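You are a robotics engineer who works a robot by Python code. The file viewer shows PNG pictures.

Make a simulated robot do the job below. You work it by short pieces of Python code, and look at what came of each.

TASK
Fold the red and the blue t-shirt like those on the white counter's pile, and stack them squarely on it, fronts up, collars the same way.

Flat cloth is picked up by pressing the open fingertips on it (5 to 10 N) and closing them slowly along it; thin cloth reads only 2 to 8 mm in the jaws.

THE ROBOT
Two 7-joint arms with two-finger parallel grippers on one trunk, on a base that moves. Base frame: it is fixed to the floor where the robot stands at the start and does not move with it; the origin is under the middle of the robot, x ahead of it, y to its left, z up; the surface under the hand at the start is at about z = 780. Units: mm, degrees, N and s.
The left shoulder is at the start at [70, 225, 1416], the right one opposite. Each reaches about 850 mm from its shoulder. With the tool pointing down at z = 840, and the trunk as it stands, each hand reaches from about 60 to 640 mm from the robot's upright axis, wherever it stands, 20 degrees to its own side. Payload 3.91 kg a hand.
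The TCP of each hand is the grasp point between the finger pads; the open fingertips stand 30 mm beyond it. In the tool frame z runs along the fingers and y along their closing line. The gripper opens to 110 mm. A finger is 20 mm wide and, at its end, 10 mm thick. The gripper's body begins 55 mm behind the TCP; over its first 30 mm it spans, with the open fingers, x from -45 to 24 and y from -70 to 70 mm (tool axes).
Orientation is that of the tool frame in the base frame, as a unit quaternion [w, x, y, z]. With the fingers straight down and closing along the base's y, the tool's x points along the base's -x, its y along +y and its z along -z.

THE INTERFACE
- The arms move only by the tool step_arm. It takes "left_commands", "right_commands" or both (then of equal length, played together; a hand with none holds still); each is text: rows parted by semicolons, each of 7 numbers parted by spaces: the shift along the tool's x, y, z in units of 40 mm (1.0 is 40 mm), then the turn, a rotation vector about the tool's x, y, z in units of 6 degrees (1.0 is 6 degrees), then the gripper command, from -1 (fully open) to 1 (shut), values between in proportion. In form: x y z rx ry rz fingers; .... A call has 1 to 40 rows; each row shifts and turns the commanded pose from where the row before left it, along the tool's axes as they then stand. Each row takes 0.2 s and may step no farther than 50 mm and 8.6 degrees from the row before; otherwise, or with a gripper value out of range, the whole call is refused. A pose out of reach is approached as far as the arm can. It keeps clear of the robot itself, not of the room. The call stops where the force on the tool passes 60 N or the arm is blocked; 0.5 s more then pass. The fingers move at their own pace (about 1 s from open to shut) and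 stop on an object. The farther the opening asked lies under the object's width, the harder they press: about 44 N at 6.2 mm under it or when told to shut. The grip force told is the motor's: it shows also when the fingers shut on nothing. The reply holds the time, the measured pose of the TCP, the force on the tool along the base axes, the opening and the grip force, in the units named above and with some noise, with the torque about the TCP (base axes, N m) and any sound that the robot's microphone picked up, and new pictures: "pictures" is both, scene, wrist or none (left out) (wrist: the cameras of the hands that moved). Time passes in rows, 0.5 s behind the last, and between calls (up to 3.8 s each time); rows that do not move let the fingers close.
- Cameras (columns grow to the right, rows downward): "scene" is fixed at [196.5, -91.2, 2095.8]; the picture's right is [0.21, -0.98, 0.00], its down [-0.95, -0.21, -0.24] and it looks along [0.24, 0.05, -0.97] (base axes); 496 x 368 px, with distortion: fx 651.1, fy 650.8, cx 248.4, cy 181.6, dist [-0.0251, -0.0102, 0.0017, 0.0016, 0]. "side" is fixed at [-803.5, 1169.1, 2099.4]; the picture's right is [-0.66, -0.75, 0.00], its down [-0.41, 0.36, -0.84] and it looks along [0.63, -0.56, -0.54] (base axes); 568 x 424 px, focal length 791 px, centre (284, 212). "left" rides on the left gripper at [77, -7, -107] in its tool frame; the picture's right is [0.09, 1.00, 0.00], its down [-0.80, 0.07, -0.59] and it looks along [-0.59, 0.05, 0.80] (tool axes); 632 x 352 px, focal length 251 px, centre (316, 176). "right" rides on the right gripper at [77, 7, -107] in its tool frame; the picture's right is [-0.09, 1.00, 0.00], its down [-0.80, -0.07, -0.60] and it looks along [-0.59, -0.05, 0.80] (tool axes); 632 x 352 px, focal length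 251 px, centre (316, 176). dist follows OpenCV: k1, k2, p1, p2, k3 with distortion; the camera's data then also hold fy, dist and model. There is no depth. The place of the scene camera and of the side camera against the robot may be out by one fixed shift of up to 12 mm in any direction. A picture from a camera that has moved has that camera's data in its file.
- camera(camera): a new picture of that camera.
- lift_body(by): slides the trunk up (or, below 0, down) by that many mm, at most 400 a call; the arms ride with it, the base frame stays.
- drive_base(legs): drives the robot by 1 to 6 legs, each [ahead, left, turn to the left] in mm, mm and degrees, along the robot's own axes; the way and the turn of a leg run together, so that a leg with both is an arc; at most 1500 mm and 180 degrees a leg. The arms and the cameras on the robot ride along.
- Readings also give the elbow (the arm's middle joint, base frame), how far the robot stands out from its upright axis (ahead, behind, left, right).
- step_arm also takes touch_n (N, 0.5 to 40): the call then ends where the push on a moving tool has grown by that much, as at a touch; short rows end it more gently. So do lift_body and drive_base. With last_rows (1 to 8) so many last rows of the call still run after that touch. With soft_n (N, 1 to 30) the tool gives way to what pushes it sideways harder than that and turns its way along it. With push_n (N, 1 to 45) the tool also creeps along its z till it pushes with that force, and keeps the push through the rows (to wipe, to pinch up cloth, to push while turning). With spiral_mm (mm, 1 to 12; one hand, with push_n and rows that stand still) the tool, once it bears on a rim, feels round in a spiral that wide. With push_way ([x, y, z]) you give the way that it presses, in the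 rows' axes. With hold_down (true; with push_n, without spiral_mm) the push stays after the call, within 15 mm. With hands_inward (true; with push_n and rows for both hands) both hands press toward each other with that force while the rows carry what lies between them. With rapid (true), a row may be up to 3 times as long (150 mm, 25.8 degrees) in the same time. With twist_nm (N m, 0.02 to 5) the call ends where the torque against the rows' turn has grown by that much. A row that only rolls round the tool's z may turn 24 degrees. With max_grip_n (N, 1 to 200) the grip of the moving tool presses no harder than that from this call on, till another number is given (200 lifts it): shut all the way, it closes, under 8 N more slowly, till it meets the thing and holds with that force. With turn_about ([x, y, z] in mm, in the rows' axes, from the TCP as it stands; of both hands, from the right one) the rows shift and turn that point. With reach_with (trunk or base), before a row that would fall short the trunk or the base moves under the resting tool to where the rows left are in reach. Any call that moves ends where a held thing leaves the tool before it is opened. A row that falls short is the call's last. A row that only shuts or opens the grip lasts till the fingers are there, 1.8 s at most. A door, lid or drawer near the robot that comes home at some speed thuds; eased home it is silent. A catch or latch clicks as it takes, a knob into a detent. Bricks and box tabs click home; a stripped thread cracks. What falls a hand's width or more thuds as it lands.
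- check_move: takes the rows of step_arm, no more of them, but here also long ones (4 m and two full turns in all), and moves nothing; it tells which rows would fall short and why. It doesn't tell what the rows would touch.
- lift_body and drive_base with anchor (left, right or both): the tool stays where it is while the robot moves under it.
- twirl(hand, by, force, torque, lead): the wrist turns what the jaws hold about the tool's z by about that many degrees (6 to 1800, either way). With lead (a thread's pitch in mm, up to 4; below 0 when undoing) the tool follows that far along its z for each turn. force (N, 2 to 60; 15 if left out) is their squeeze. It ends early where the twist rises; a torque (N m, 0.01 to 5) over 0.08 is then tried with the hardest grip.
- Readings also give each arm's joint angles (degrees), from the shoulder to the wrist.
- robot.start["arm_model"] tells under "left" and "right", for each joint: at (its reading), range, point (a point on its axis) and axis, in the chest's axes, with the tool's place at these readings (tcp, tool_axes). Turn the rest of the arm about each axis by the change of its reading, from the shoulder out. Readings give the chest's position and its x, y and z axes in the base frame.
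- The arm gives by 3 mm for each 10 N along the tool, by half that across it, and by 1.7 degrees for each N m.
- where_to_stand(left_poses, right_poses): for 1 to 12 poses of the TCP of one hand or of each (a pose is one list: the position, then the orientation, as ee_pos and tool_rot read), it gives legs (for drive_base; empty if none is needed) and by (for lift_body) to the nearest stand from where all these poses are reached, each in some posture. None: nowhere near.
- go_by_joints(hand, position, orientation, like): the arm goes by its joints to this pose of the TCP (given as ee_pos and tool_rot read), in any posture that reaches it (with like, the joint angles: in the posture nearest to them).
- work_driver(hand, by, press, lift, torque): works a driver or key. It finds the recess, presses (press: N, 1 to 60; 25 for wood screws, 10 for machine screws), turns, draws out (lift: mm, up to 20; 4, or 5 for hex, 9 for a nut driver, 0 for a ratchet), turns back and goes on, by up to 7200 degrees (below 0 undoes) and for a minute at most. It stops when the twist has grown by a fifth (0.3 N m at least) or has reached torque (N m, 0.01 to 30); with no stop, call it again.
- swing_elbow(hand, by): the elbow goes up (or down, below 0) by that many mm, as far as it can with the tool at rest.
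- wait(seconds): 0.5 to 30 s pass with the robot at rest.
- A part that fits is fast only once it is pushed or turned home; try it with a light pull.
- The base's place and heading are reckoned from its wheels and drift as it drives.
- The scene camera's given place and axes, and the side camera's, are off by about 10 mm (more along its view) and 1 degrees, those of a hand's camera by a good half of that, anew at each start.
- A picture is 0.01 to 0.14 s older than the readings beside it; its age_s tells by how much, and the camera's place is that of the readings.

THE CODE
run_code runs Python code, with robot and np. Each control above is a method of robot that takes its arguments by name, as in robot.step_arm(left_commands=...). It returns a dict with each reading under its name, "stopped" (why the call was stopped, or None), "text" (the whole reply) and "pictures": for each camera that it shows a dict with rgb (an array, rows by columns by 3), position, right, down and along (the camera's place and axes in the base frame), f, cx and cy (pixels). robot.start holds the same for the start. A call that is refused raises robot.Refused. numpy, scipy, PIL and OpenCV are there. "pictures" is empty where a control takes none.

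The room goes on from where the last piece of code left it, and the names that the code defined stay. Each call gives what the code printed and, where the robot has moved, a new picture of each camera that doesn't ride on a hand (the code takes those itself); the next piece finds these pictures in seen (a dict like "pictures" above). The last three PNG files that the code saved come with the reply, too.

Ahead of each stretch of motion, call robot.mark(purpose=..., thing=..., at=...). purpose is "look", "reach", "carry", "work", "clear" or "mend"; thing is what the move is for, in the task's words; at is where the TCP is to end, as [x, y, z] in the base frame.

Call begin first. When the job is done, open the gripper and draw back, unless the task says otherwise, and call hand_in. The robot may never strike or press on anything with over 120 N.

Request:
begin()

```text
The code runs in /workdir/runs/start0.
t: 0.0
left_ee_pos: [436.6, 267.4, 1023.9]
left_tool_rot: [-0.001, -0.001, 1.0, 0.0]
left_force: [0.0, 0.0, 0.0]
left_moment: [0.0, 0.0, 0.0]
left_width: 110.2
left_grip_force: 0.0
left_joint angles: [80.9, 56.4, -102.5, 102.9, -71.4, -9.4, 135.7]
left_elbow: [249.0, 464.0, 1383.0]
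right_ee_pos: [368.3, -73.2, 991.9]
right_tool_rot: [-0.001, 0.0, 1.0, -0.001]
right_force: [0.0, 0.0, 0.0]
right_moment: [0.0, 0.0, 0.0]
right_width: 110.2
right_grip_force: 0.0
right_joint angles: [-7.1, 4.3, -27.6, 112.2, 1.9, -103.8, 26.0]
right_elbow: [51.0, -238.0, 1116.0]
trunk travel left (down, up): [-911.0, 29.0]
robot x, y, heading: [-2.4, -1.0, -0.1]
stands out: [500.0, 260.0, 540.0, 300.0]
chest position: [4.4, 1.7, 1415.6]
chest axes: [[1.0, 0.0, -0.0031], [0.0, 1.0, -0.0012], [0.0031, 0.0012, 1.0]]
at 0 s; pictures: scene, side
```

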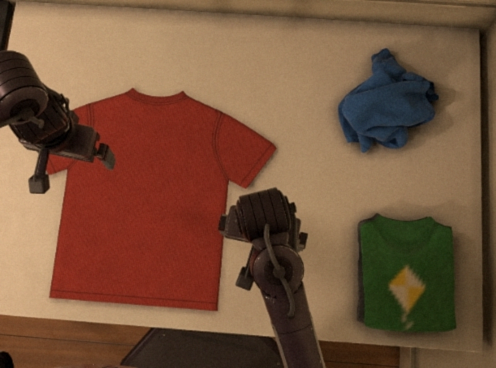

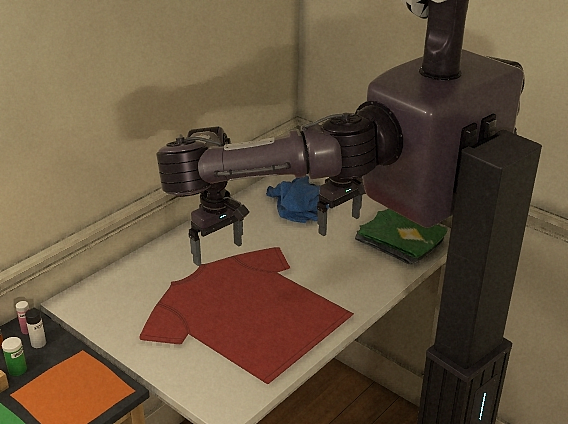

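```python
import cv2, os
from PIL import Image
print(os.getcwd())
print(robot.start.keys())
print(robot.start['arm_model'])
def save(name, rgb, s=2):
    im=cv2.resize(np.asarray(rgb).astype(np.uint8),None,fx=s,fy=s,interpolation=cv2.INTER_CUBIC)
    Image.fromarray(im).save(name)
P={}
for c in ['scene','side','left','right']:
    r=robot.camera(camera=c)
    P[c]=r['pictures'][c]
    print(c,{k:v for k,v in P[c].items() if k!='rgb'})
save('scene.png',P['scene']['rgb'],3)
save('left.png',P['left']['rgb'],2)
save('right.png',P['right']['rgb'],2)
```

```text
/workdir/runs/start0
dict_keys(['stopped', 'text', 't', 'left_ee_pos', 'left_tool_rot', 'left_force', 'left_moment', 'left_width', 'left_grip_force', 'left_joint angles', 'left_elbow', 'right_ee_pos', 'right_tool_rot', 'right_force', 'right_moment', 'right_width', 'right_grip_force', 'right_joint angles', 'right_elbow', 'trunk travel left (down, up)', 'robot x, y, heading', 'stands out', 'chest position', 'chest axes', 'pictures', 'arm_model'])
{'left': {'at': [80.91, 56.37, -102.54, 102.95, -71.43, -9.4, 135.68], 'range': [[-66.0, 170.0], [-23.0, 147.0], [-147.0, 147.0], [2.0, 144.0], [-84.0, 84.0], [-115.0, 115.0], [-172.0, 172.0]], 'point': [[65.6, 153.3, 0.6], [65.6, 223.3, 0.7], [114.8, 298.3, -7.0], [245.1, 462.4, -31.6], [438.0, 272.9, -124.1], [429.5, 264.5, -198.1], [429.7, 264.7, -253.1]], 'axis': [[0.0, -1.0, -0.0012], [0.1549, -0.0012, 0.9879], [-0.5471, -0.8328, 0.0848], [-0.3298, 0.1213, -0.9362], [-0.7056, -0.6905, 0.159], [-0.6996, 0.7146, -0.0011], [-0.0039, -0.0022, 1.0]], 'slides': [False, False, False, False, False, False, False], 'tcp': [430.2, 265.0, -388.1], 'tool_axes': [[-1.0, -0.0012, -0.0039], [-0.0012, 1.0, 0.0022], [0.0039, 0.0022, -1.0]]}, 'right': {'at': [-7.06, 4.28, -27.55, 112.16, 1.91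, -103.81, 26.02], 'range': [[-66.0, 170.0], [-23.0, 147.0], [-147.0, 147.0], [2.0, 144.0], [-84.0, 84.0], [-115.0, 115.0], [-172.0, 172.0]], 'point': [[65.6, -156.7, 0.2], [65.6, -226.7, 0.1], [54.8, -233.3, -89.0], [47.2, -239.5, -299.7], [295.7, -107.7, -249.6], [361.1, -75.8, -231.3], [361.4, -75.7, -286.3]], 'axis': [[0.0, -1.0, -0.0012], [-0.9928, -0.0001, 0.1198], [-0.1195, -0.0735, -0.9901], [0.4671, -0.8841, 0.0092], [0.2197, 0.106, -0.9698], [0.4384, -0.8988, 0.0011], [0.0053, 0.0014, -1.0]], 'slides': [False, False, False, False, False, False, False], 'tcp': [362.1, -75.5, -421.3], 'tool_axes': [[-1.0, 0.0003, -0.0053], [0.0003, 1.0, 0.0014], [0.0053, 0.0014, -1.0]]}}
scene {'position': array([ 196.5,  -91.2, 2095.8]), 'right': array([ 0.2132, -0.977 ,  0.    ]), 'down': array([-0.9481, -0.2069, -0.2413]), 'along': array([ 0.2358,  0.0515, -0.9704]), 'f': 651.1, 'cx': 248.4, 'cy': 181.6, 'fy': 650.8, 'dist': array([-0.0251, -0.0102,  0.0017,  0.0016,  0.    ]), 'model': 'radial', 'age_s': 0.096}
side {'position': array([-803.5, 1169.1, 2099.4]), 'right': array([-0.6615, -0.75  ,  0.    ]), 'down': array([-0.4065,  0.3585, -0.8404]), 'along': array([ 0.6303, -0.5559, -0.542 ]), 'f': 791.2, 'cx': 284.0, 'cy': 212.0, 'age_s': 0.091}
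left {'position': array([ 359.2,  260.7, 1130.6]), 'right': array([-0.0883,  0.9961,  0.001 ]), 'down': array([0.8024, 0.0705, 0.5925]), 'along': array([ 0.5902,  0.0532, -0.8055]), 'f': 251.3, 'cx': 316.0, 'cy': 176.0, 'age_s': 0.083}
right {'position': array([ 291.1,  -66.6, 1098.4]), 'right': array([ 8.91e-02,  9.96e-01, -1.00e-04]), 'down': array([ 0.8014, -0.0716,  0.5939]), 'along': array([ 0.5915, -0.053 , -0.8046]), 'f': 251.3, 'cx': 316.0, 'cy': 176.0, 'age_s': 0.102}
at 0 s; pictures: scene.png, left.png, right.png
```

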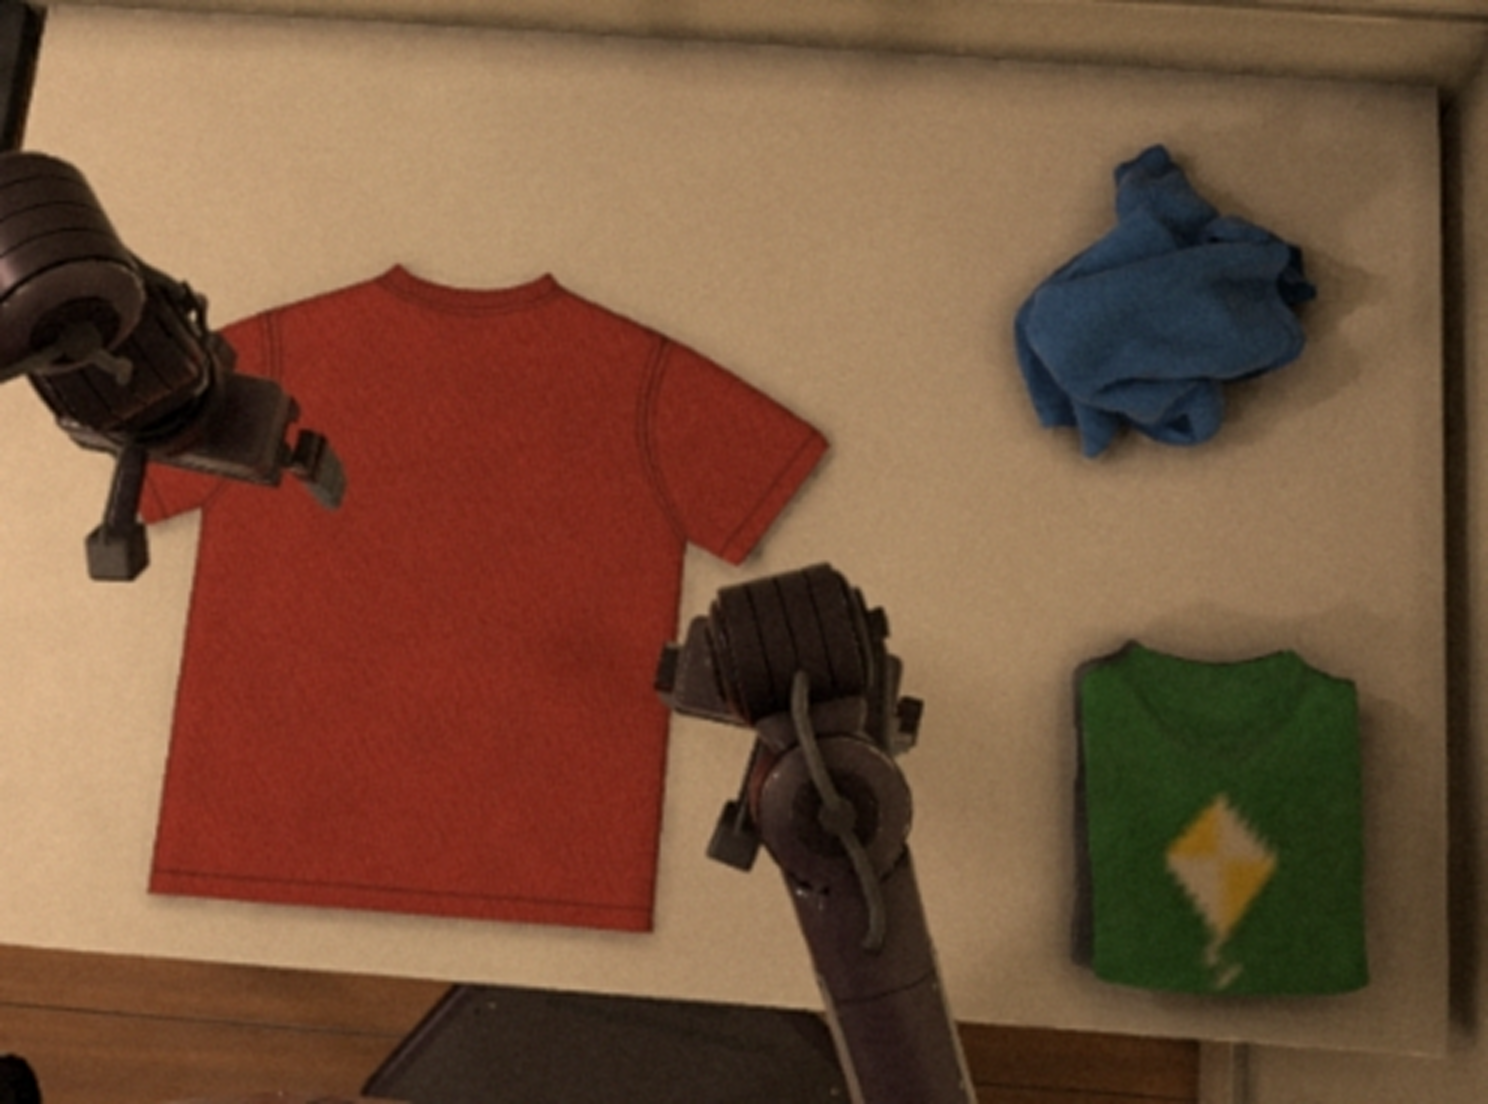

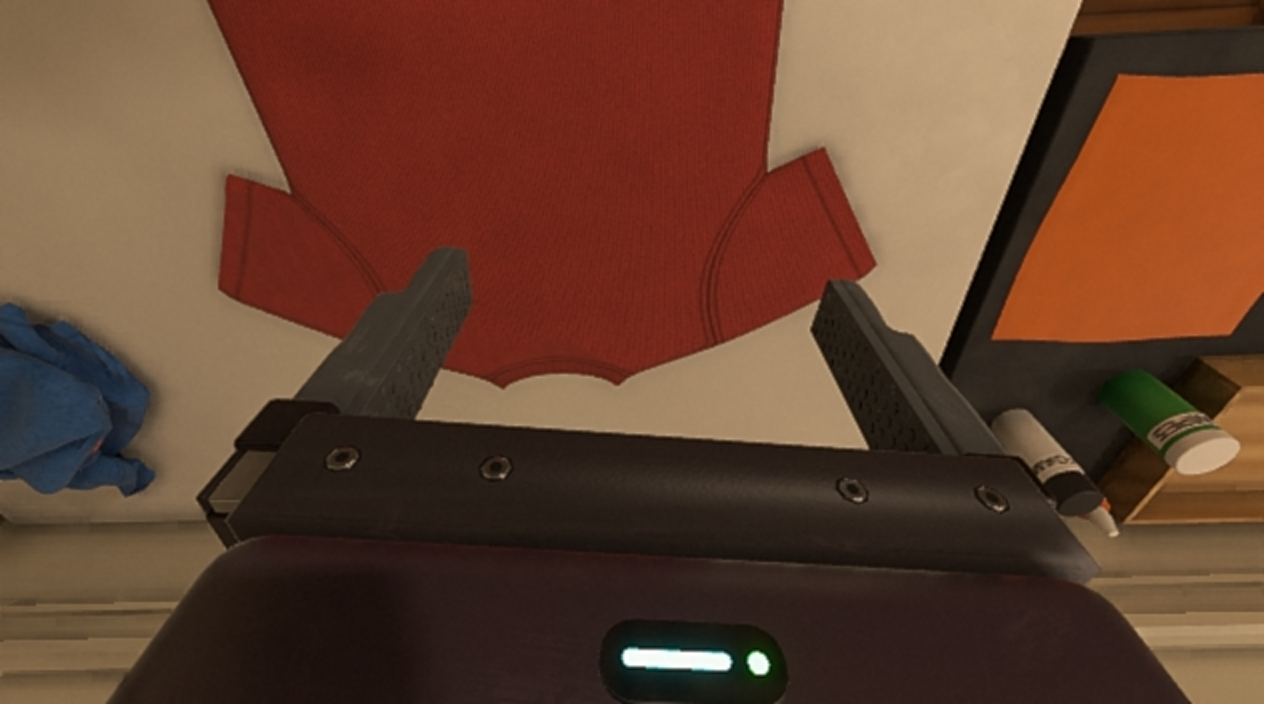

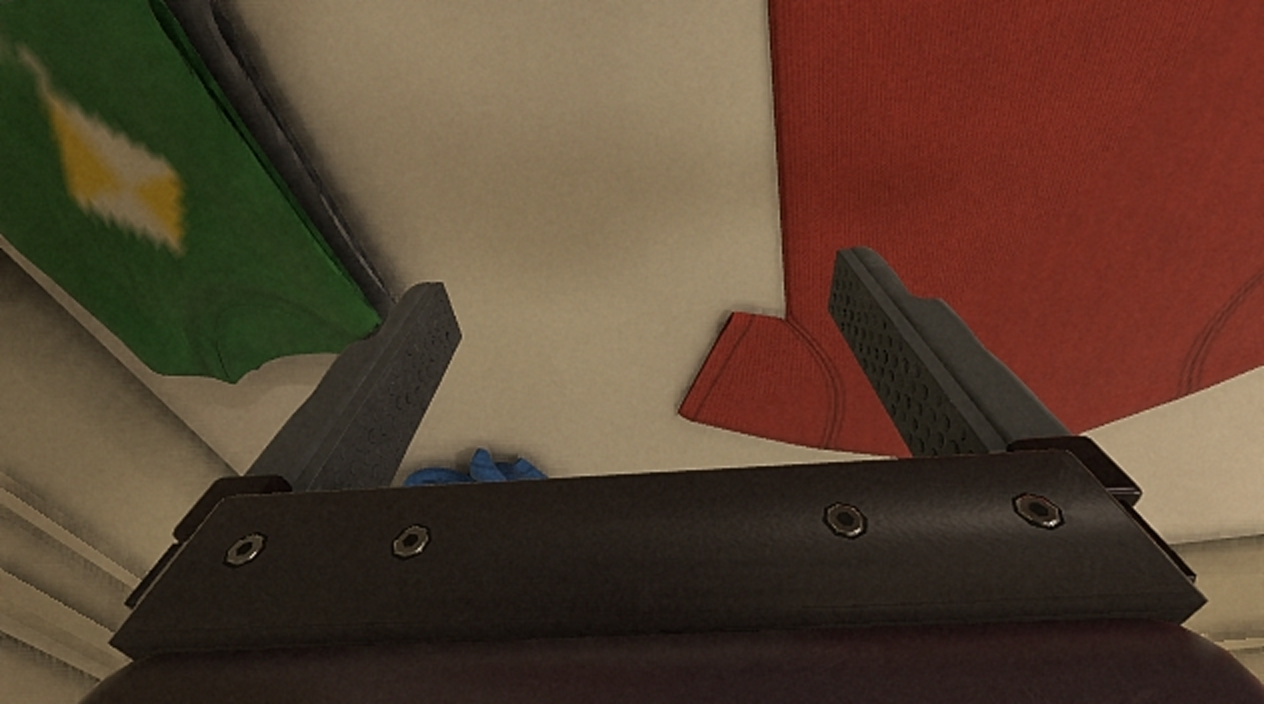

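```python
def grab(c,n=6):
    ims=[]
    for i in range(n):
        p=robot.camera(camera=c)['pictures'][c]; ims.append(p['rgb'].astype(float))
    p=dict(p); p['rgb']=np.mean(ims,0)
    return p
def proj(p,X):
    X=np.asarray(X,float); d=X-p['position']
    x=d@p['right']/(d@p['along']); y=d@p['down']/(d@p['along'])
    if 'dist' in p:
        k1,k2,p1,p2,k3=p['dist']; r2=x*x+y*y; g=1+k1*r2+k2*r2*r2+k3*r2**3
        x,y=x*g+2*p1*x*y+p2*(r2+2*x*x), y*g+p1*(r2+2*y*y)+2*p2*x*y
    return np.stack([p['cx']+p['f']*x,p['cy']+p.get('fy',p['f'])*y],-1)
def ray(p,u,v):
    x=(u-p['cx'])/p['f']; y=(v-p['cy'])/p.get('fy',p['f'])
    if 'dist' in p:
        K=np.array([[p['f'],0,p['cx']],[0,p.get('fy',p['f']),p['cy']],[0,0,1]])
        x,y=cv2.undistortPoints(np.array([[[u,v]]],float),K,np.array(p['dist'])).ravel()
    d=p['along']+x*p['right']+y*p['down']
    return d/np.linalg.norm(d)
def unproj(p,u,v,z=780):
    d=ray(p,u,v); return p['position']+d*(z-p['position'][2])/d[2]
def ortho(p,name=None,z=780,xr=(100,950),yr=(-620,640),s=1.0,gain=1.3,grid=100,gam=1.0):
    xs=np.arange(xr[1],xr[0],-1/s); ys=np.arange(yr[1],yr[0],-1/s)
    Y,X=np.meshgrid(ys,xs); W=np.stack([X,Y,np.full_like(X,z)],-1)
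    uv=proj(p,W).astype(np.float32)
    im=cv2.remap(np.asarray(p['rgb']).astype(np.float32),uv[...,0],uv[...,1],cv2.INTER_CUBIC)
    im[((W-p['position'])@p['along'])<=0]=0
    im=(np.clip(im*gain/255,0,1)**gam*255).astype(np.uint8).copy()
    raw=im.copy()
    if grid:
        ov=im.copy()
        for x in range(int(np.ceil(xr[0]/grid))*grid,int(xr[1]),grid):
            r=int((xr[1]-x)*s); cv2.line(ov,(0,r),(im.shape[1],r),(255,255,255),1); cv2.putText(im,str(x),(2,r-2),0,0.45,(0,255,255),1);cv2.putText(ov,str(x),(2,r-2),0,0.45,(0,255,255),1)
        for y in range(int(np.ceil(yr[0]/grid))*grid,int(yr[1]),grid):
            c=int((yr[1]-y)*s); cv2.line(ov,(c,0),(c,im.shape[0]),(255,255,255),1); cv2.putText(im,str(y),(c+2,12),0,0.45,(0,255,255),1);cv2.putText(ov,str(y),(c+2,12),0,0.45,(0,255,255),1)
        im=cv2.addWeighted(im,0.72,ov,0.28,0)
    if name: Image.fromarray(im).save(name)
    return raw
P0={c:grab(c) for c in ['scene','side','left','right']}
ortho(P0['scene'],'o_scene.png',xr=(0,1000),yr=(-700,700))
ortho(P0['side'],'o_side.png',xr=(0,1000),yr=(-700,700))
save('side.png',np.clip(P0['side']['rgb'][150:424,0:480]*1.4,0,255),3)
```

```text
at 0 s; pictures: o_scene.png, o_side.png, side.png
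```

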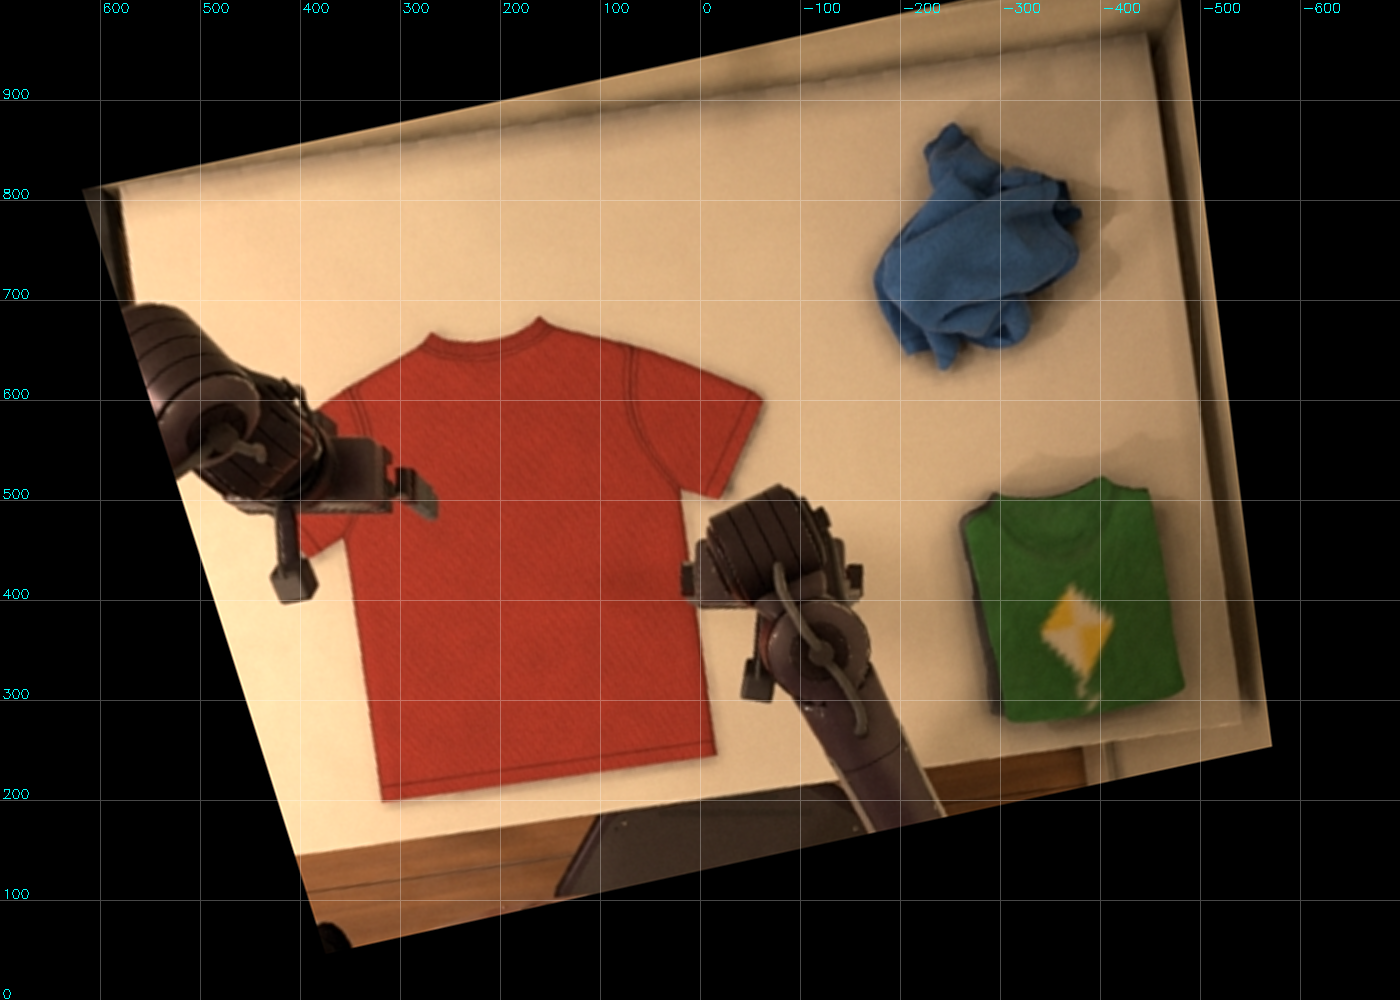

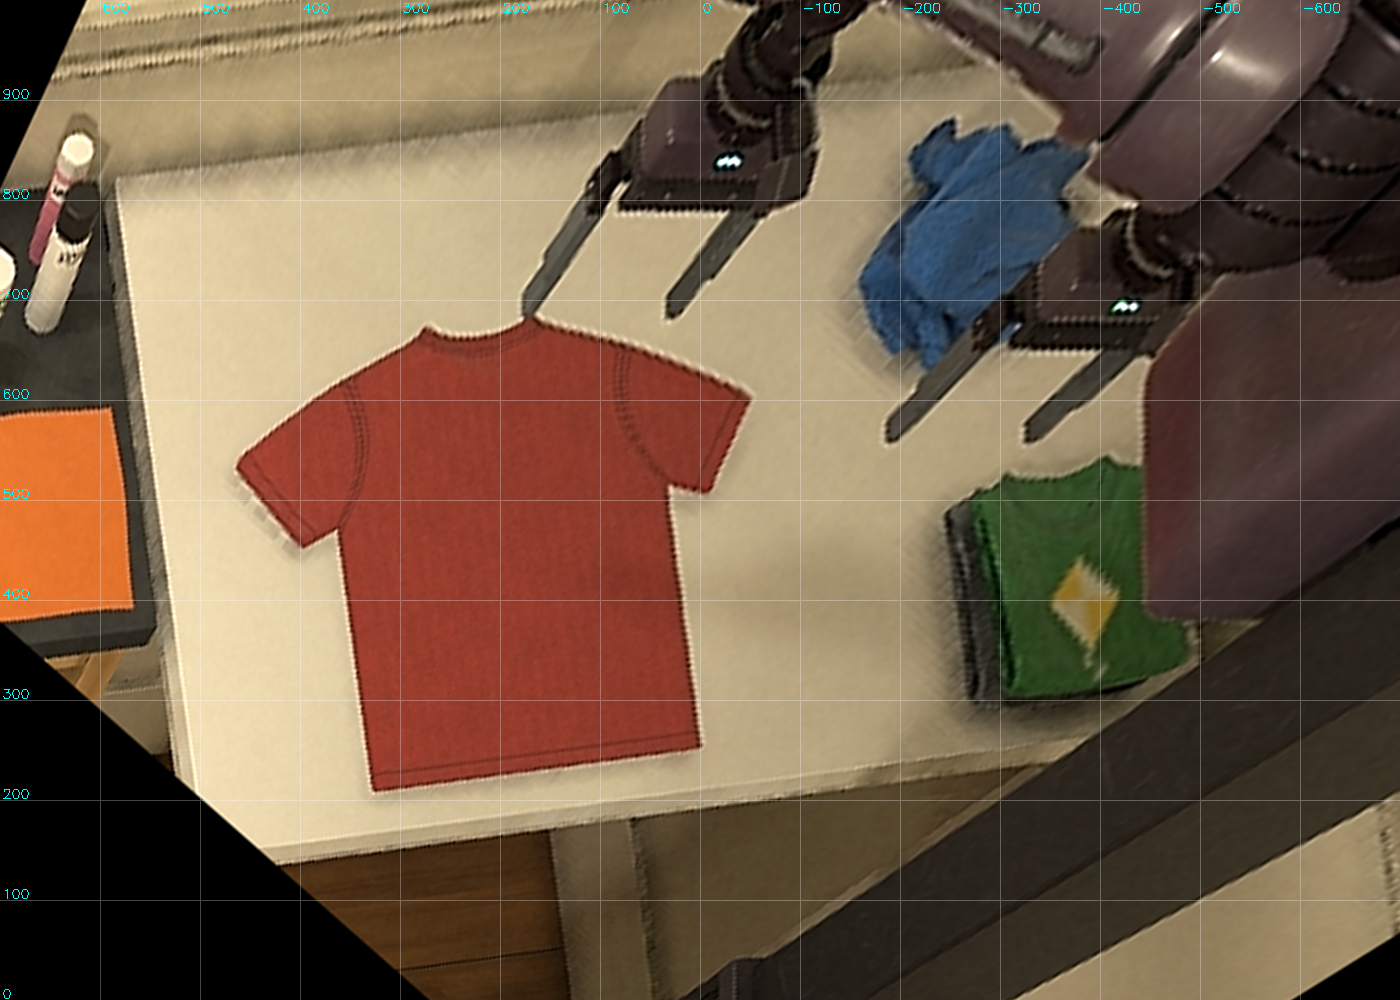

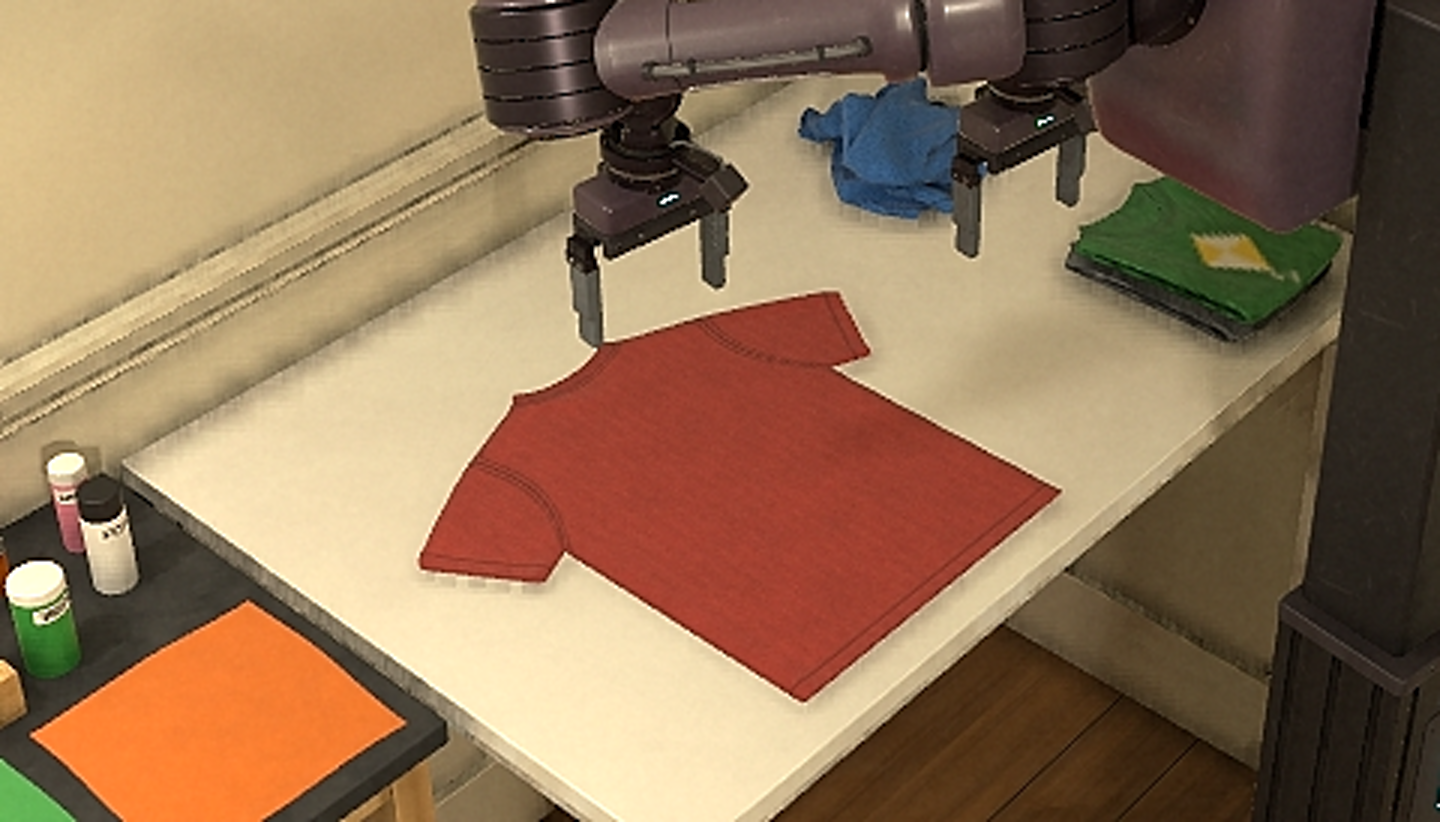

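```python
ortho(P0['left'],'o_l.png',xr=(0,1000),yr=(-700,700))
ortho(P0['right'],'o_r.png',xr=(0,1000),yr=(-700,700))
Pb={c:grab(c,16) for c in ['scene','side']}
a=cv2.resize(np.clip(Pb['scene']['rgb'][200:345,340:480]*2,0,255).astype(np.uint8),None,fx=5,fy=5,interpolation=cv2.INTER_CUBIC)
b=cv2.resize(np.clip(Pb['side']['rgb'][160:305,330:470]*1.8,0,255).astype(np.uint8),None,fx=5,fy=5,interpolation=cv2.INTER_CUBIC)
Image.fromarray(np.hstack([a,b])).save('pile.png')
```

```text
at 0 s; pictures: o_l.png, o_r.png, pile.png
```

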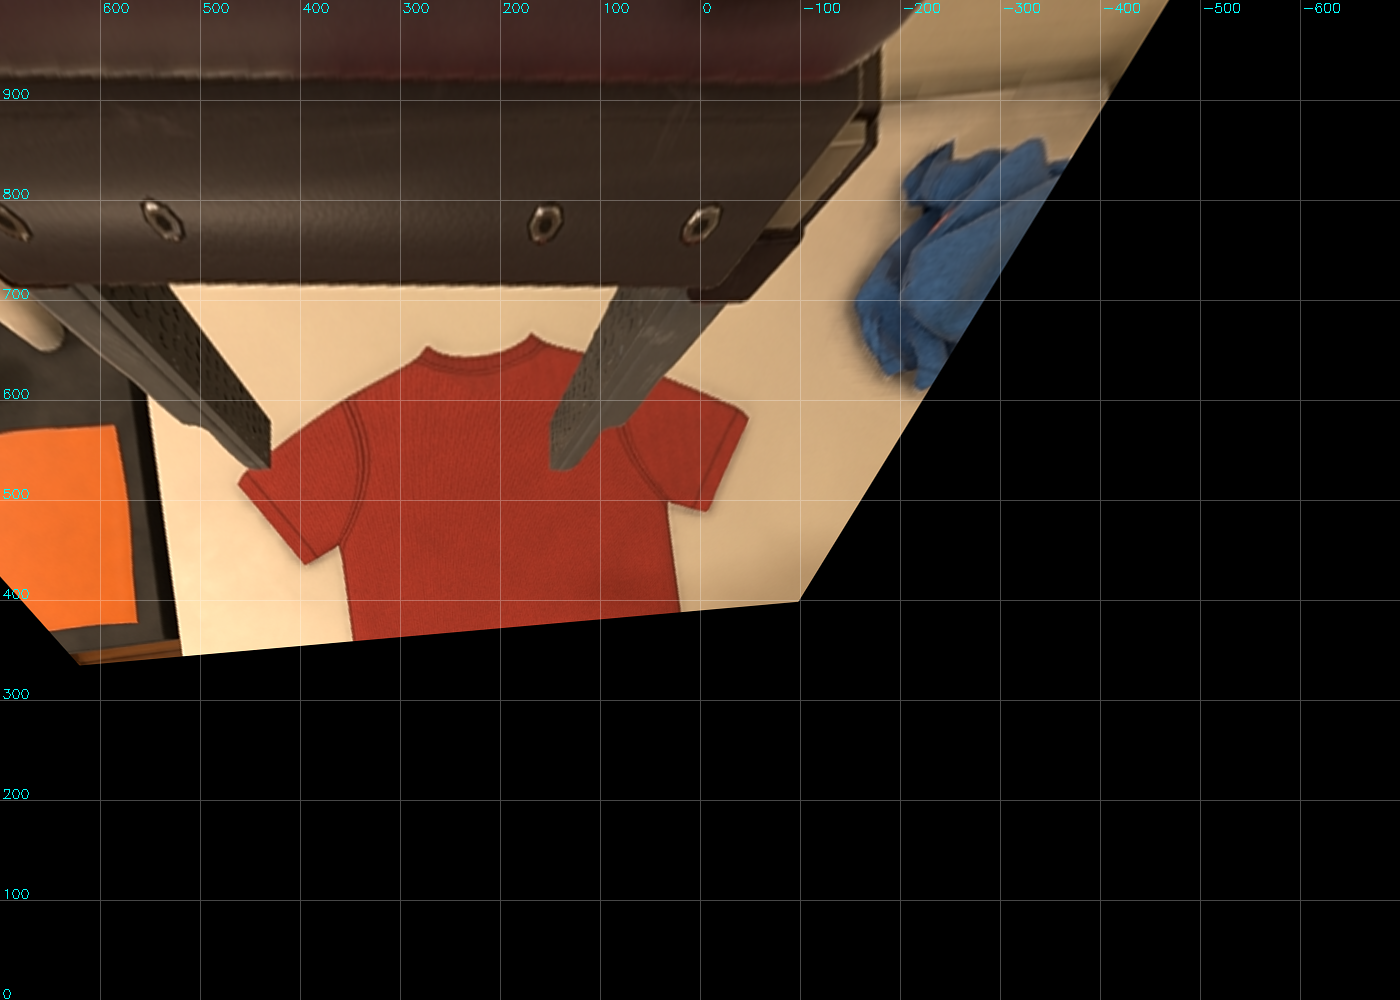

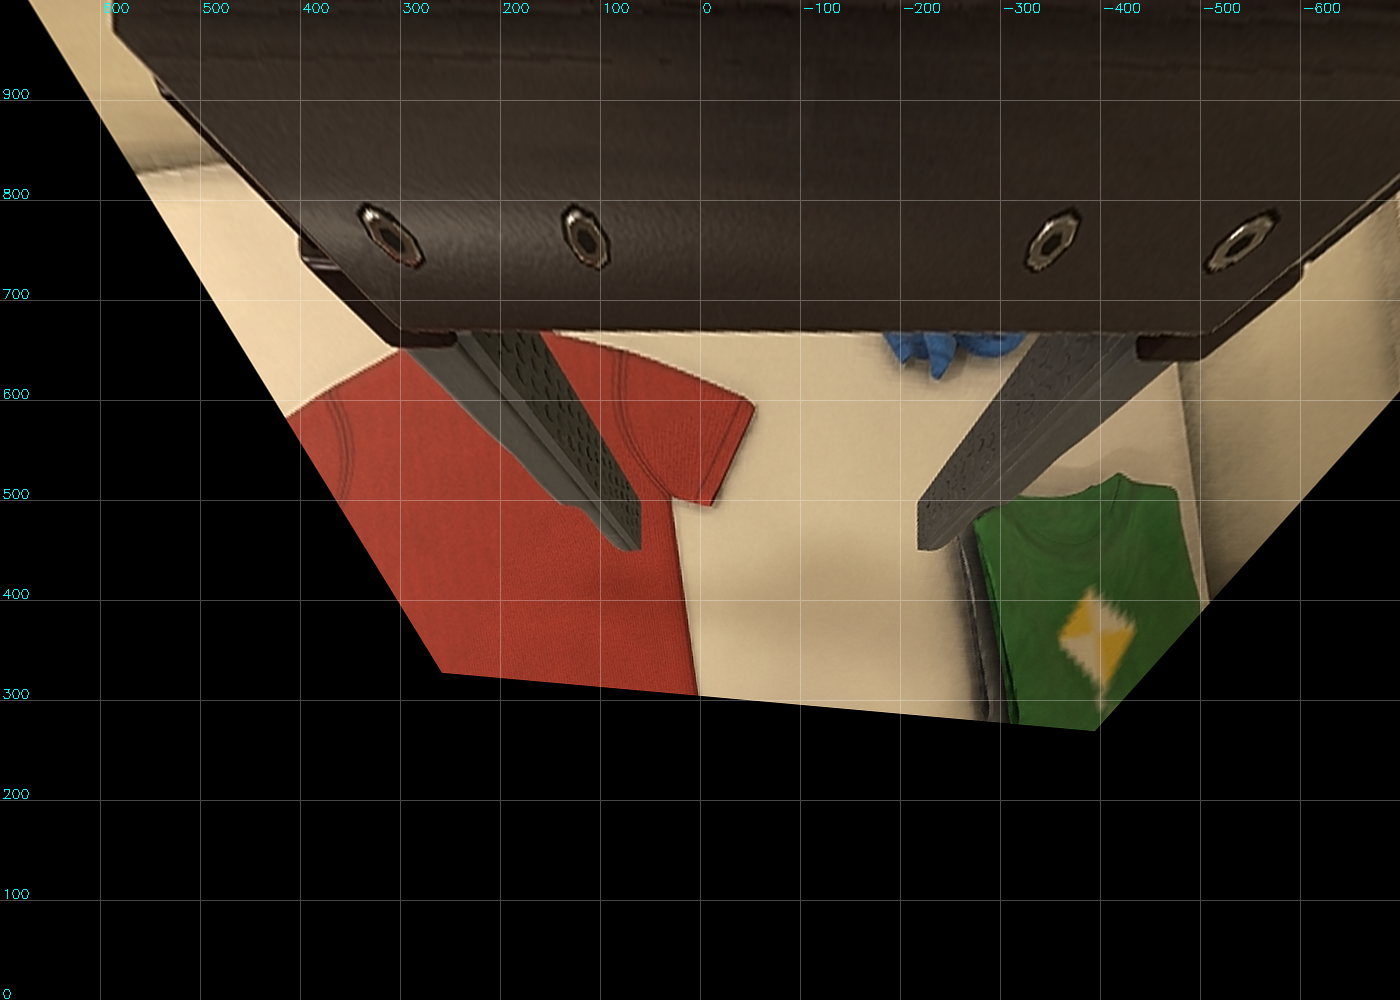

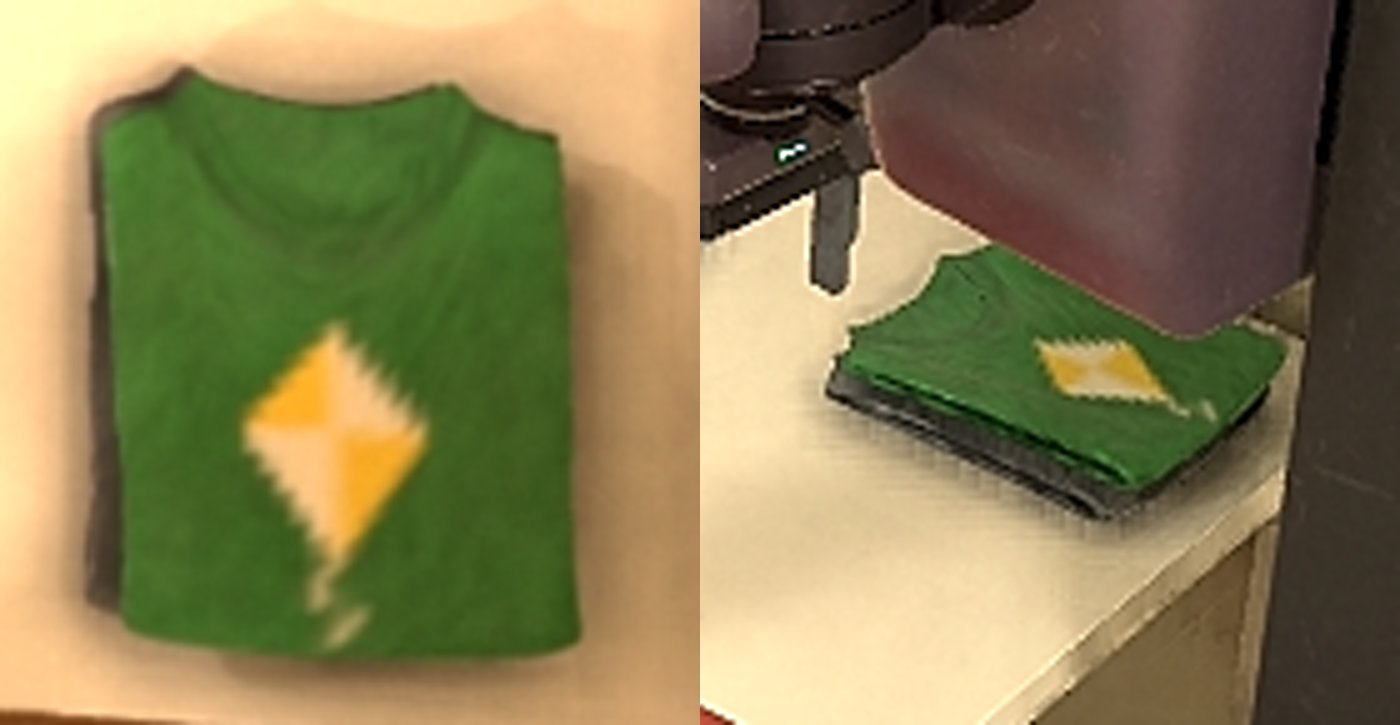

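```python
import time
from scipy.spatial.transform import Rotation as Rot, Slerp
def q2R(q): return Rot.from_quat([q[1],q[2],q[3],q[0]])
def R2q(R):
    q=R.as_quat(); return [q[3],q[0],q[1],q[2]]
S=dict(robot.start)
def finger_pts(S,h):
    p=np.array(S[h+'_ee_pos']); R=q2R(S[h+'_tool_rot']); w=S[h+'_width']/2
    out=[]
    for s in (1,-1):
        for x,y in ((10,w),(-10,w),(-10,w+10),(10,w+10)):
            out.append(p+R.apply([x,s*y,30]))
    return np.array(out)
def crop(p,c,half=30,s=8,pts=None,gain=1.8):
    u0,v0=int(c[0])-half,int(c[1])-half
    M=np.array([[s,0,-u0*s],[0,s,-v0*s]],float)
    im=cv2.warpAffine(np.clip(p['rgb']*gain,0,255).astype(np.uint8),M,(2*half*s,2*half*s),flags=cv2.INTER_CUBIC)
    if pts is not None:
        for q in pts: cv2.circle(im,(int((q[0]-u0)*s),int((q[1]-v0)*s)),2,(0,255,255),-1)
    return im,(u0,v0)
ims=[]
for c,h in (('scene','left'),('side','left'),('side','right')):
    uv=proj(Pb[c],finger_pts(S,h)); m=uv.mean(0) if c=='side' else uv[4:].mean(0)
    im,o=crop(Pb[c],m,half=32,s=7,pts=uv); ims.append(im); print(c,h,o,uv.round(1).tolist())
Image.fromarray(np.hstack(ims)).save('f.png')
ims=[]
for h in ('left','right'):
    uv=proj(P0[h],finger_pts(S,h)); im=cv2.resize(np.clip(P0[h]['rgb']*1.5,0,255).astype(np.uint8),None,fx=2,fy=2)
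    for q in uv: cv2.circle(im,(int(q[0]*2+.5),int(q[1]*2+.5)),2,(0,255,255),-1)
    ims.append(im[150:450])
Image.fromarray(np.vstack(ims)).save('f2.png')
```

```text
scene left (79, 136) [[47.2, 160.4], [50.5, 149.7], [45.1, 148.6], [41.8, 159.2], [107.3, 173.0], [110.3, 162.3], [115.8, 163.5], [112.8, 174.2]]
side left (191, 222) [[207.4, 265.8], [202.3, 262.0], [198.8, 263.7], [203.9, 267.6], [244.1, 247.7], [238.9, 244.1], [242.1, 242.5], [247.3, 246.1]]
side right (312, 193) [[332.0, 234.9], [326.6, 231.6], [323.7, 233.1], [329.2, 236.4], [362.2, 219.1], [356.7, 215.9], [359.4, 214.6], [364.9, 217.7]]
at 0 s; pictures: f.png, f2.png
```

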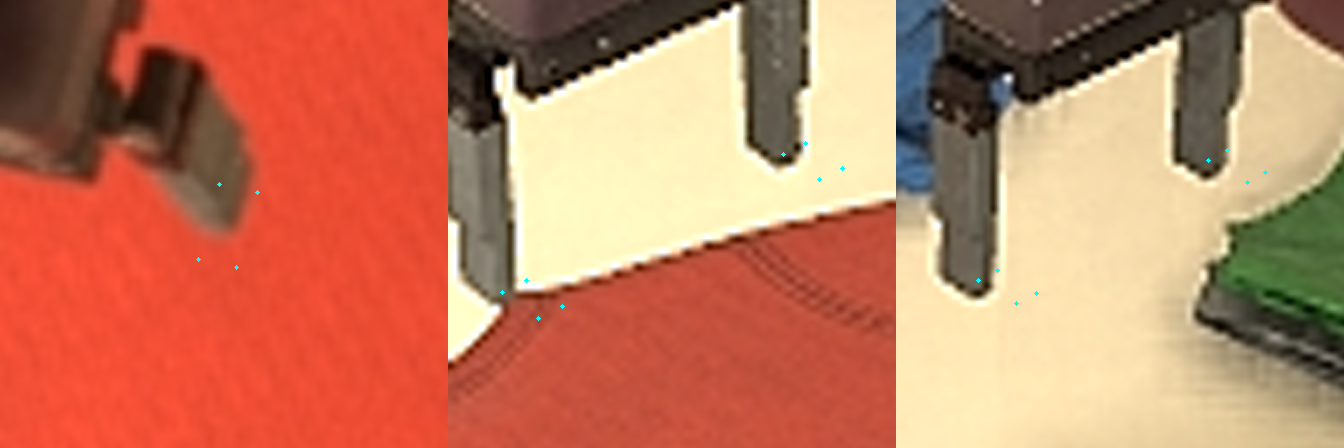

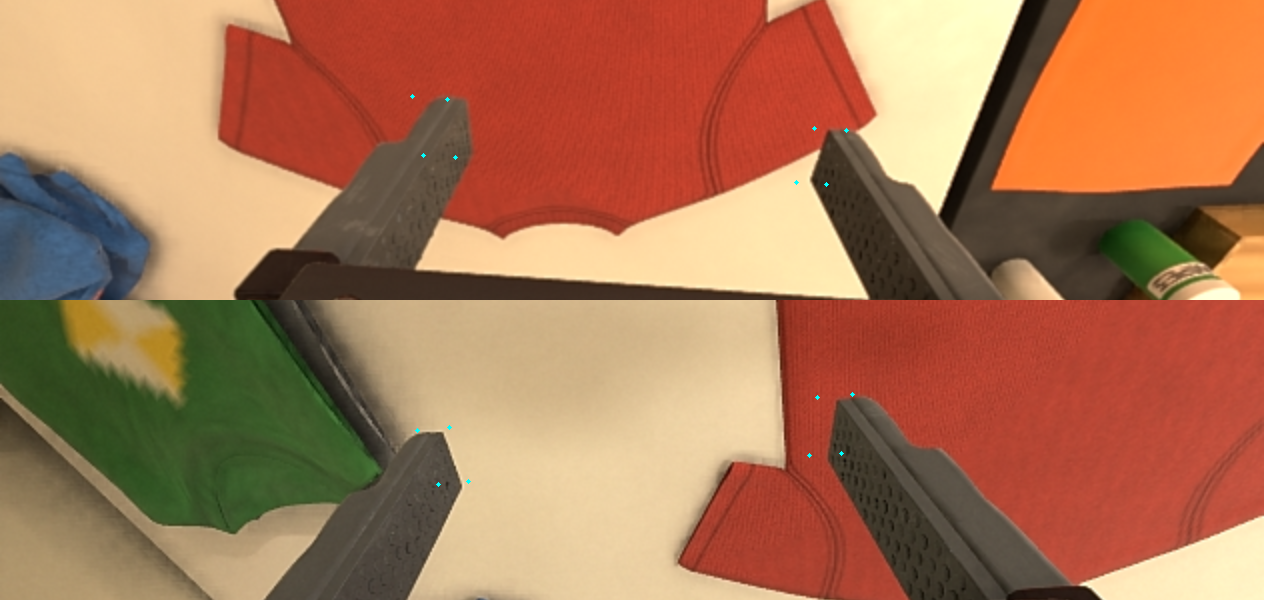

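```python
from scipy.optimize import least_squares
obs_xy={'scene':dict(hemL=(199,318),hemR=(245,-17),apL=(462,356),apR=(511,19),sRl=(501,-20),sRt=(601,-64),cL=(667,268),cR=(683,161),sLl=(441,392)),
'side':dict(hemL=(209,327),hemR=(253,1),apL=(474,361),apR=(515,31),sRl=(508,-8),sRt=(602,-50),cL=(674,274),cR=(684,170),sLl=(452,397),sLt=(535,463)),
'left':dict(apL=(456,360),apR=(498,33),sRl=(488,-7),sRt=(585,-48),cL=(654,273),cR=(667,169),sLl=(436,395),sLt=(517,462)),
'right':dict(apR=(505,29),sRl=(494,-12),sRt=(596,-55))}
names=sorted({k for c in obs_xy for k in obs_xy[c]})
OBS=[(c,k,proj(P0[c],[*v,780])) for c in obs_xy for k,v in obs_xy[c].items()]
cams=['scene','side','left','right']
def adj(p,d,shift=np.zeros(3)):
    p=dict(p); A=np.stack([p['right'],p['down'],p['along']],1)
    A2=A@Rot.from_rotvec(np.radians(d[3:6])).as_matrix()
    p['position']=p['position']+A@d[:3]+shift
    p['right'],p['down'],p['along']=A2.T
    return p
fl=finger_pts(S,'left'); fr=finger_pts(S,'right')
FIX=[('side',fl[4:].mean(0),proj(P0['side'],fl[4:].mean(0))+[-5.4,-1.5],0.8),
('side',fr[:4].mean(0),proj(P0['side'],fr[:4].mean(0))+[-5.6,-0.5],0.8),
('side',fr[4:].mean(0),proj(P0['side'],fr[4:].mean(0))+[-5.3,-0.5],0.8),
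('scene',fl[4:].mean(0),proj(P0['scene'],fl[4:].mean(0))+[-0.3,-3.5],0.8)]
HF=[('left',(10,-1),(466,251)),('left',(-10,-1),(471,305)),('left',(10,1),(829,281)),('left',(-10,1),(811,330)),
('right',(10,-1),(443,283)),('right',(-10,-1),(461,336)),('right',(10,1),(838,251)),('right',(-10,1),(828,304))]
def res(v):
    D={c:v[6*i:6*i+6] for i,c in enumerate(cams)}; sh=v[24:27]; z=v[27]; fw,fx,fz=v[28:31]; X=v[31:].reshape(-1,2)
    C={c:adj(P0[c],D[c],sh if c in('scene','side') else np.zeros(3)) for c in cams}
    r=[]
    for c,k,uv in OBS: r+=list((proj(C[c],[*X[names.index(k)],z])-uv)/0.7)
    for c,Xw,uv,sg in FIX: r+=list((proj(C[c],Xw)-uv)/sg)
    for h,(x,s),uv in HF:
        Xw=np.array(S[h+'_ee_pos'])+q2R(S[h+'_tool_rot']).apply([x*fx,s*(55.1+fw),30+fz])
        r+=list((proj(C[h],Xw)-(np.array(uv)-0.5)/2)/1.0)
    for c in cams:
        k=1 if c in('scene','side') else 0.55
        r+=list(D[c][:3]/np.array([6,6,12])/k)+list(D[c][3:]/0.6/k)
    r+=list(sh/6)+[(z-784)/6,fw/1.5,(fx-1)/0.1,fz/1.0]
    return np.array(r)
X0=np.array([np.mean([obs_xy[c][k] for c in obs_xy if k in obs_xy[c]],0) for k in names])
v0=np.r_[np.zeros(27),784,0,1,0,X0.ravel()]
sol=least_squares(res,v0); v=sol.x
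print(sol.cost,len(sol.fun)); print(v[:24].reshape(4,6).round(2),v[24:31].round(2))
CAL={c:(v[6*i:6*i+6].copy(),v[24:27].copy() if c in('scene','side') else np.zeros(3)) for i,c in enumerate(cams)}
F={k:x for k,x in zip(names,v[31:].reshape(-1,2))}
for k in F: print(k,F[k].round(1))
def cal(p,c): return adj(p,*CAL[c])
top=(F['cL']+F['cR'])/2; bot=(F['hemL']+F['hemR'])/2
print('axis',np.degrees(np.arctan2(*(top-bot)[::-1])),'len',np.linalg.norm(top-bot),'w',np.linalg.norm(F['hemL']-F['hemR']),np.linalg.norm(F['apL']-F['apR']))
ims=[ortho(cal(Pb[c] if c in Pb else P0[c],c),'t.png',z=815,xr=(230,560),yr=(-520,-200),s=1.5,grid=50,gain=1.8) is None or np.array(Image.open('t.png')) for c in ('scene','side','right')]
Image.fromarray(np.hstack(ims)).save('pile.png'); os.remove('t.png')
```

```text
13.185778322408348 115
[[ 0.64  1.02 20.05 -0.23 -0.34  0.4 ]
 [ 0.84 -0.12 -4.09  0.04  0.33 -0.43]
 [-4.25 -0.04 -3.13 -0.24 -0.21 -0.34]
 [-1.25 -1.12  8.55  0.26 -0.14  0.09]] [-8.1000e-01 -6.8000e-01 -4.4500e+00  7.8081e+02  7.3000e-01  9.1000e-01
 -2.1000e-01]
apL [456.3 354.3]
apR [501.   23.7]
cL [656.4 267.1]
cR [670.4 161.9]
hemL [196.5 318.7]
hemR [240.8 -10.1]
sLl [435.9 389.5]
sLt [517.2 456.5]
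sRl [490.9 -15.9]
sRt [589.  -58.2]
axis 7.708859254449117 len 448.80575701798506 w 331.8471743879964 333.58206210421645
at 0 s; pictures: pile.png
```

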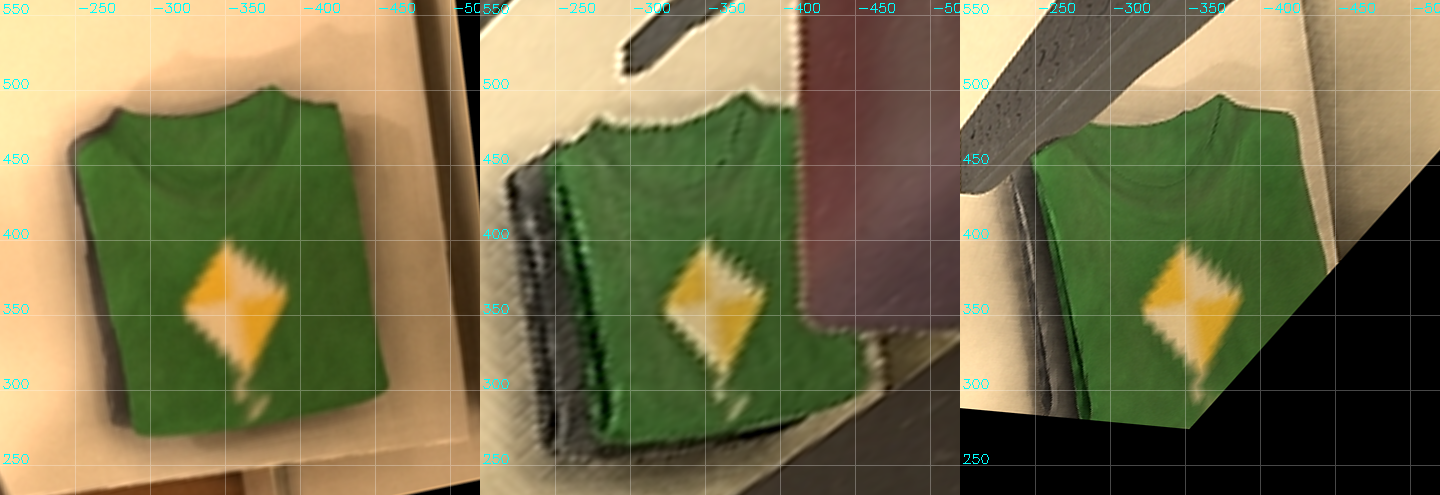

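```python
TH=np.radians(7.7); UA=np.array([np.cos(TH),np.sin(TH),0]); UB=np.array([-np.sin(TH),np.cos(TH),0]); UZ=np.array([0,0,1.])
O=np.array([218.6,154.3,0])
def W(a,b,z): return O+a*UA+b*UB+z*UZ
R0=q2R([0,0,1,0])
def ori(yaw=0,tilt_dir=None,tilt=0):
    # yaw: turn about the vertical from the start orientation; tilt: fingers swing toward horizontal direction tilt_dir (deg, base)
    R=Rot.from_euler('z',yaw,degrees=True)*R0
    if tilt:
        d=np.array([np.cos(np.radians(tilt_dir)),np.sin(np.radians(tilt_dir)),0])
        R=Rot.from_rotvec(np.cross(-UZ,d)*np.radians(tilt))*R
    return R
AM=robot.start['arm_model']
def fk(h,q):
    m=AM[h]; R=np.eye(3); t=np.zeros(3); pts=[]
    for i in range(7):
        p=np.array(m['point'][i]); ax=np.array(m['axis'][i]); ax=ax/np.linalg.norm(ax)
        pts.append(R@p+t)
        Ri=Rot.from_rotvec(ax*np.radians(q[i]-m['at'][i])).as_matrix()
        t=t+R@(p-Ri@p); R=R@Ri
    return R@np.array(m['tcp'])+t, R@np.array(m['tool_axes']).T, np.array(pts)
def ik(h,p,R,q0,w=0.02):
    rg=np.array(AM[h]['range']); Rm=R.as_matrix()
    def f(q):
        pp,RR,_=fk(h,q); return np.r_[pp-p,300*Rot.from_matrix(RR@Rm.T).as_rotvec(),w*(q-q0)]
    s=least_squares(f,np.clip(q0,rg[:,0]+3,rg[:,1]-3),bounds=(rg[:,0]+2,rg[:,1]-2),max_nfev=40)
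    return s.x,np.linalg.norm(s.fun[:6])
def pose(p,R): return [*map(float,p),*map(float,R2q(R))]
Rd=ori(7.7)
Lp=[pose(W(315,225,810),Rd),pose(W(315,-50,830),Rd),pose(W(315,88,940),Rd),pose(W(25,-150,810),Rd),pose(W(25,-25,830),Rd)]
Rp=[pose(W(25,150,810),Rd),pose(W(25,25,830),Rd),pose(W(25,88,880),Rd),pose(W(315,-225,810),Rd),pose(W(315,50,830),Rd)]
r=robot.where_to_stand(left_poses=Lp,right_poses=Rp); print(r['text'])
r=robot.where_to_stand(left_poses=Lp+[pose(W(420,65,810),Rd)],right_poses=Rp+[pose(W(420,-65,810),Rd)]); print(r['text'])
# chest corners from the side picture
sd=cal(Pb['side'],'side')
for uv in [(363,190),(428,226),(445,218),(365,78),(445,100)]:
    d=ray(sd,*uv); print(uv,[(y,(sd['position']+d*(y-sd['position'][1])/d[1]).round()[[0,2]].tolist()) for y in (150,)])
```

```text
legs: None
by: None
legs: None
by: None
(363, 190) [(150, [97.0, 1280.0])]
(428, 226) [(150, [-70.0, 1278.0])]
(445, 218) [(150, [-105.0, 1313.0])]
(365, 78) [(150, [113.0, 1515.0])]
(445, 100) [(150, [-72.0, 1535.0])]
at 0 s; pictures: scene, side
```

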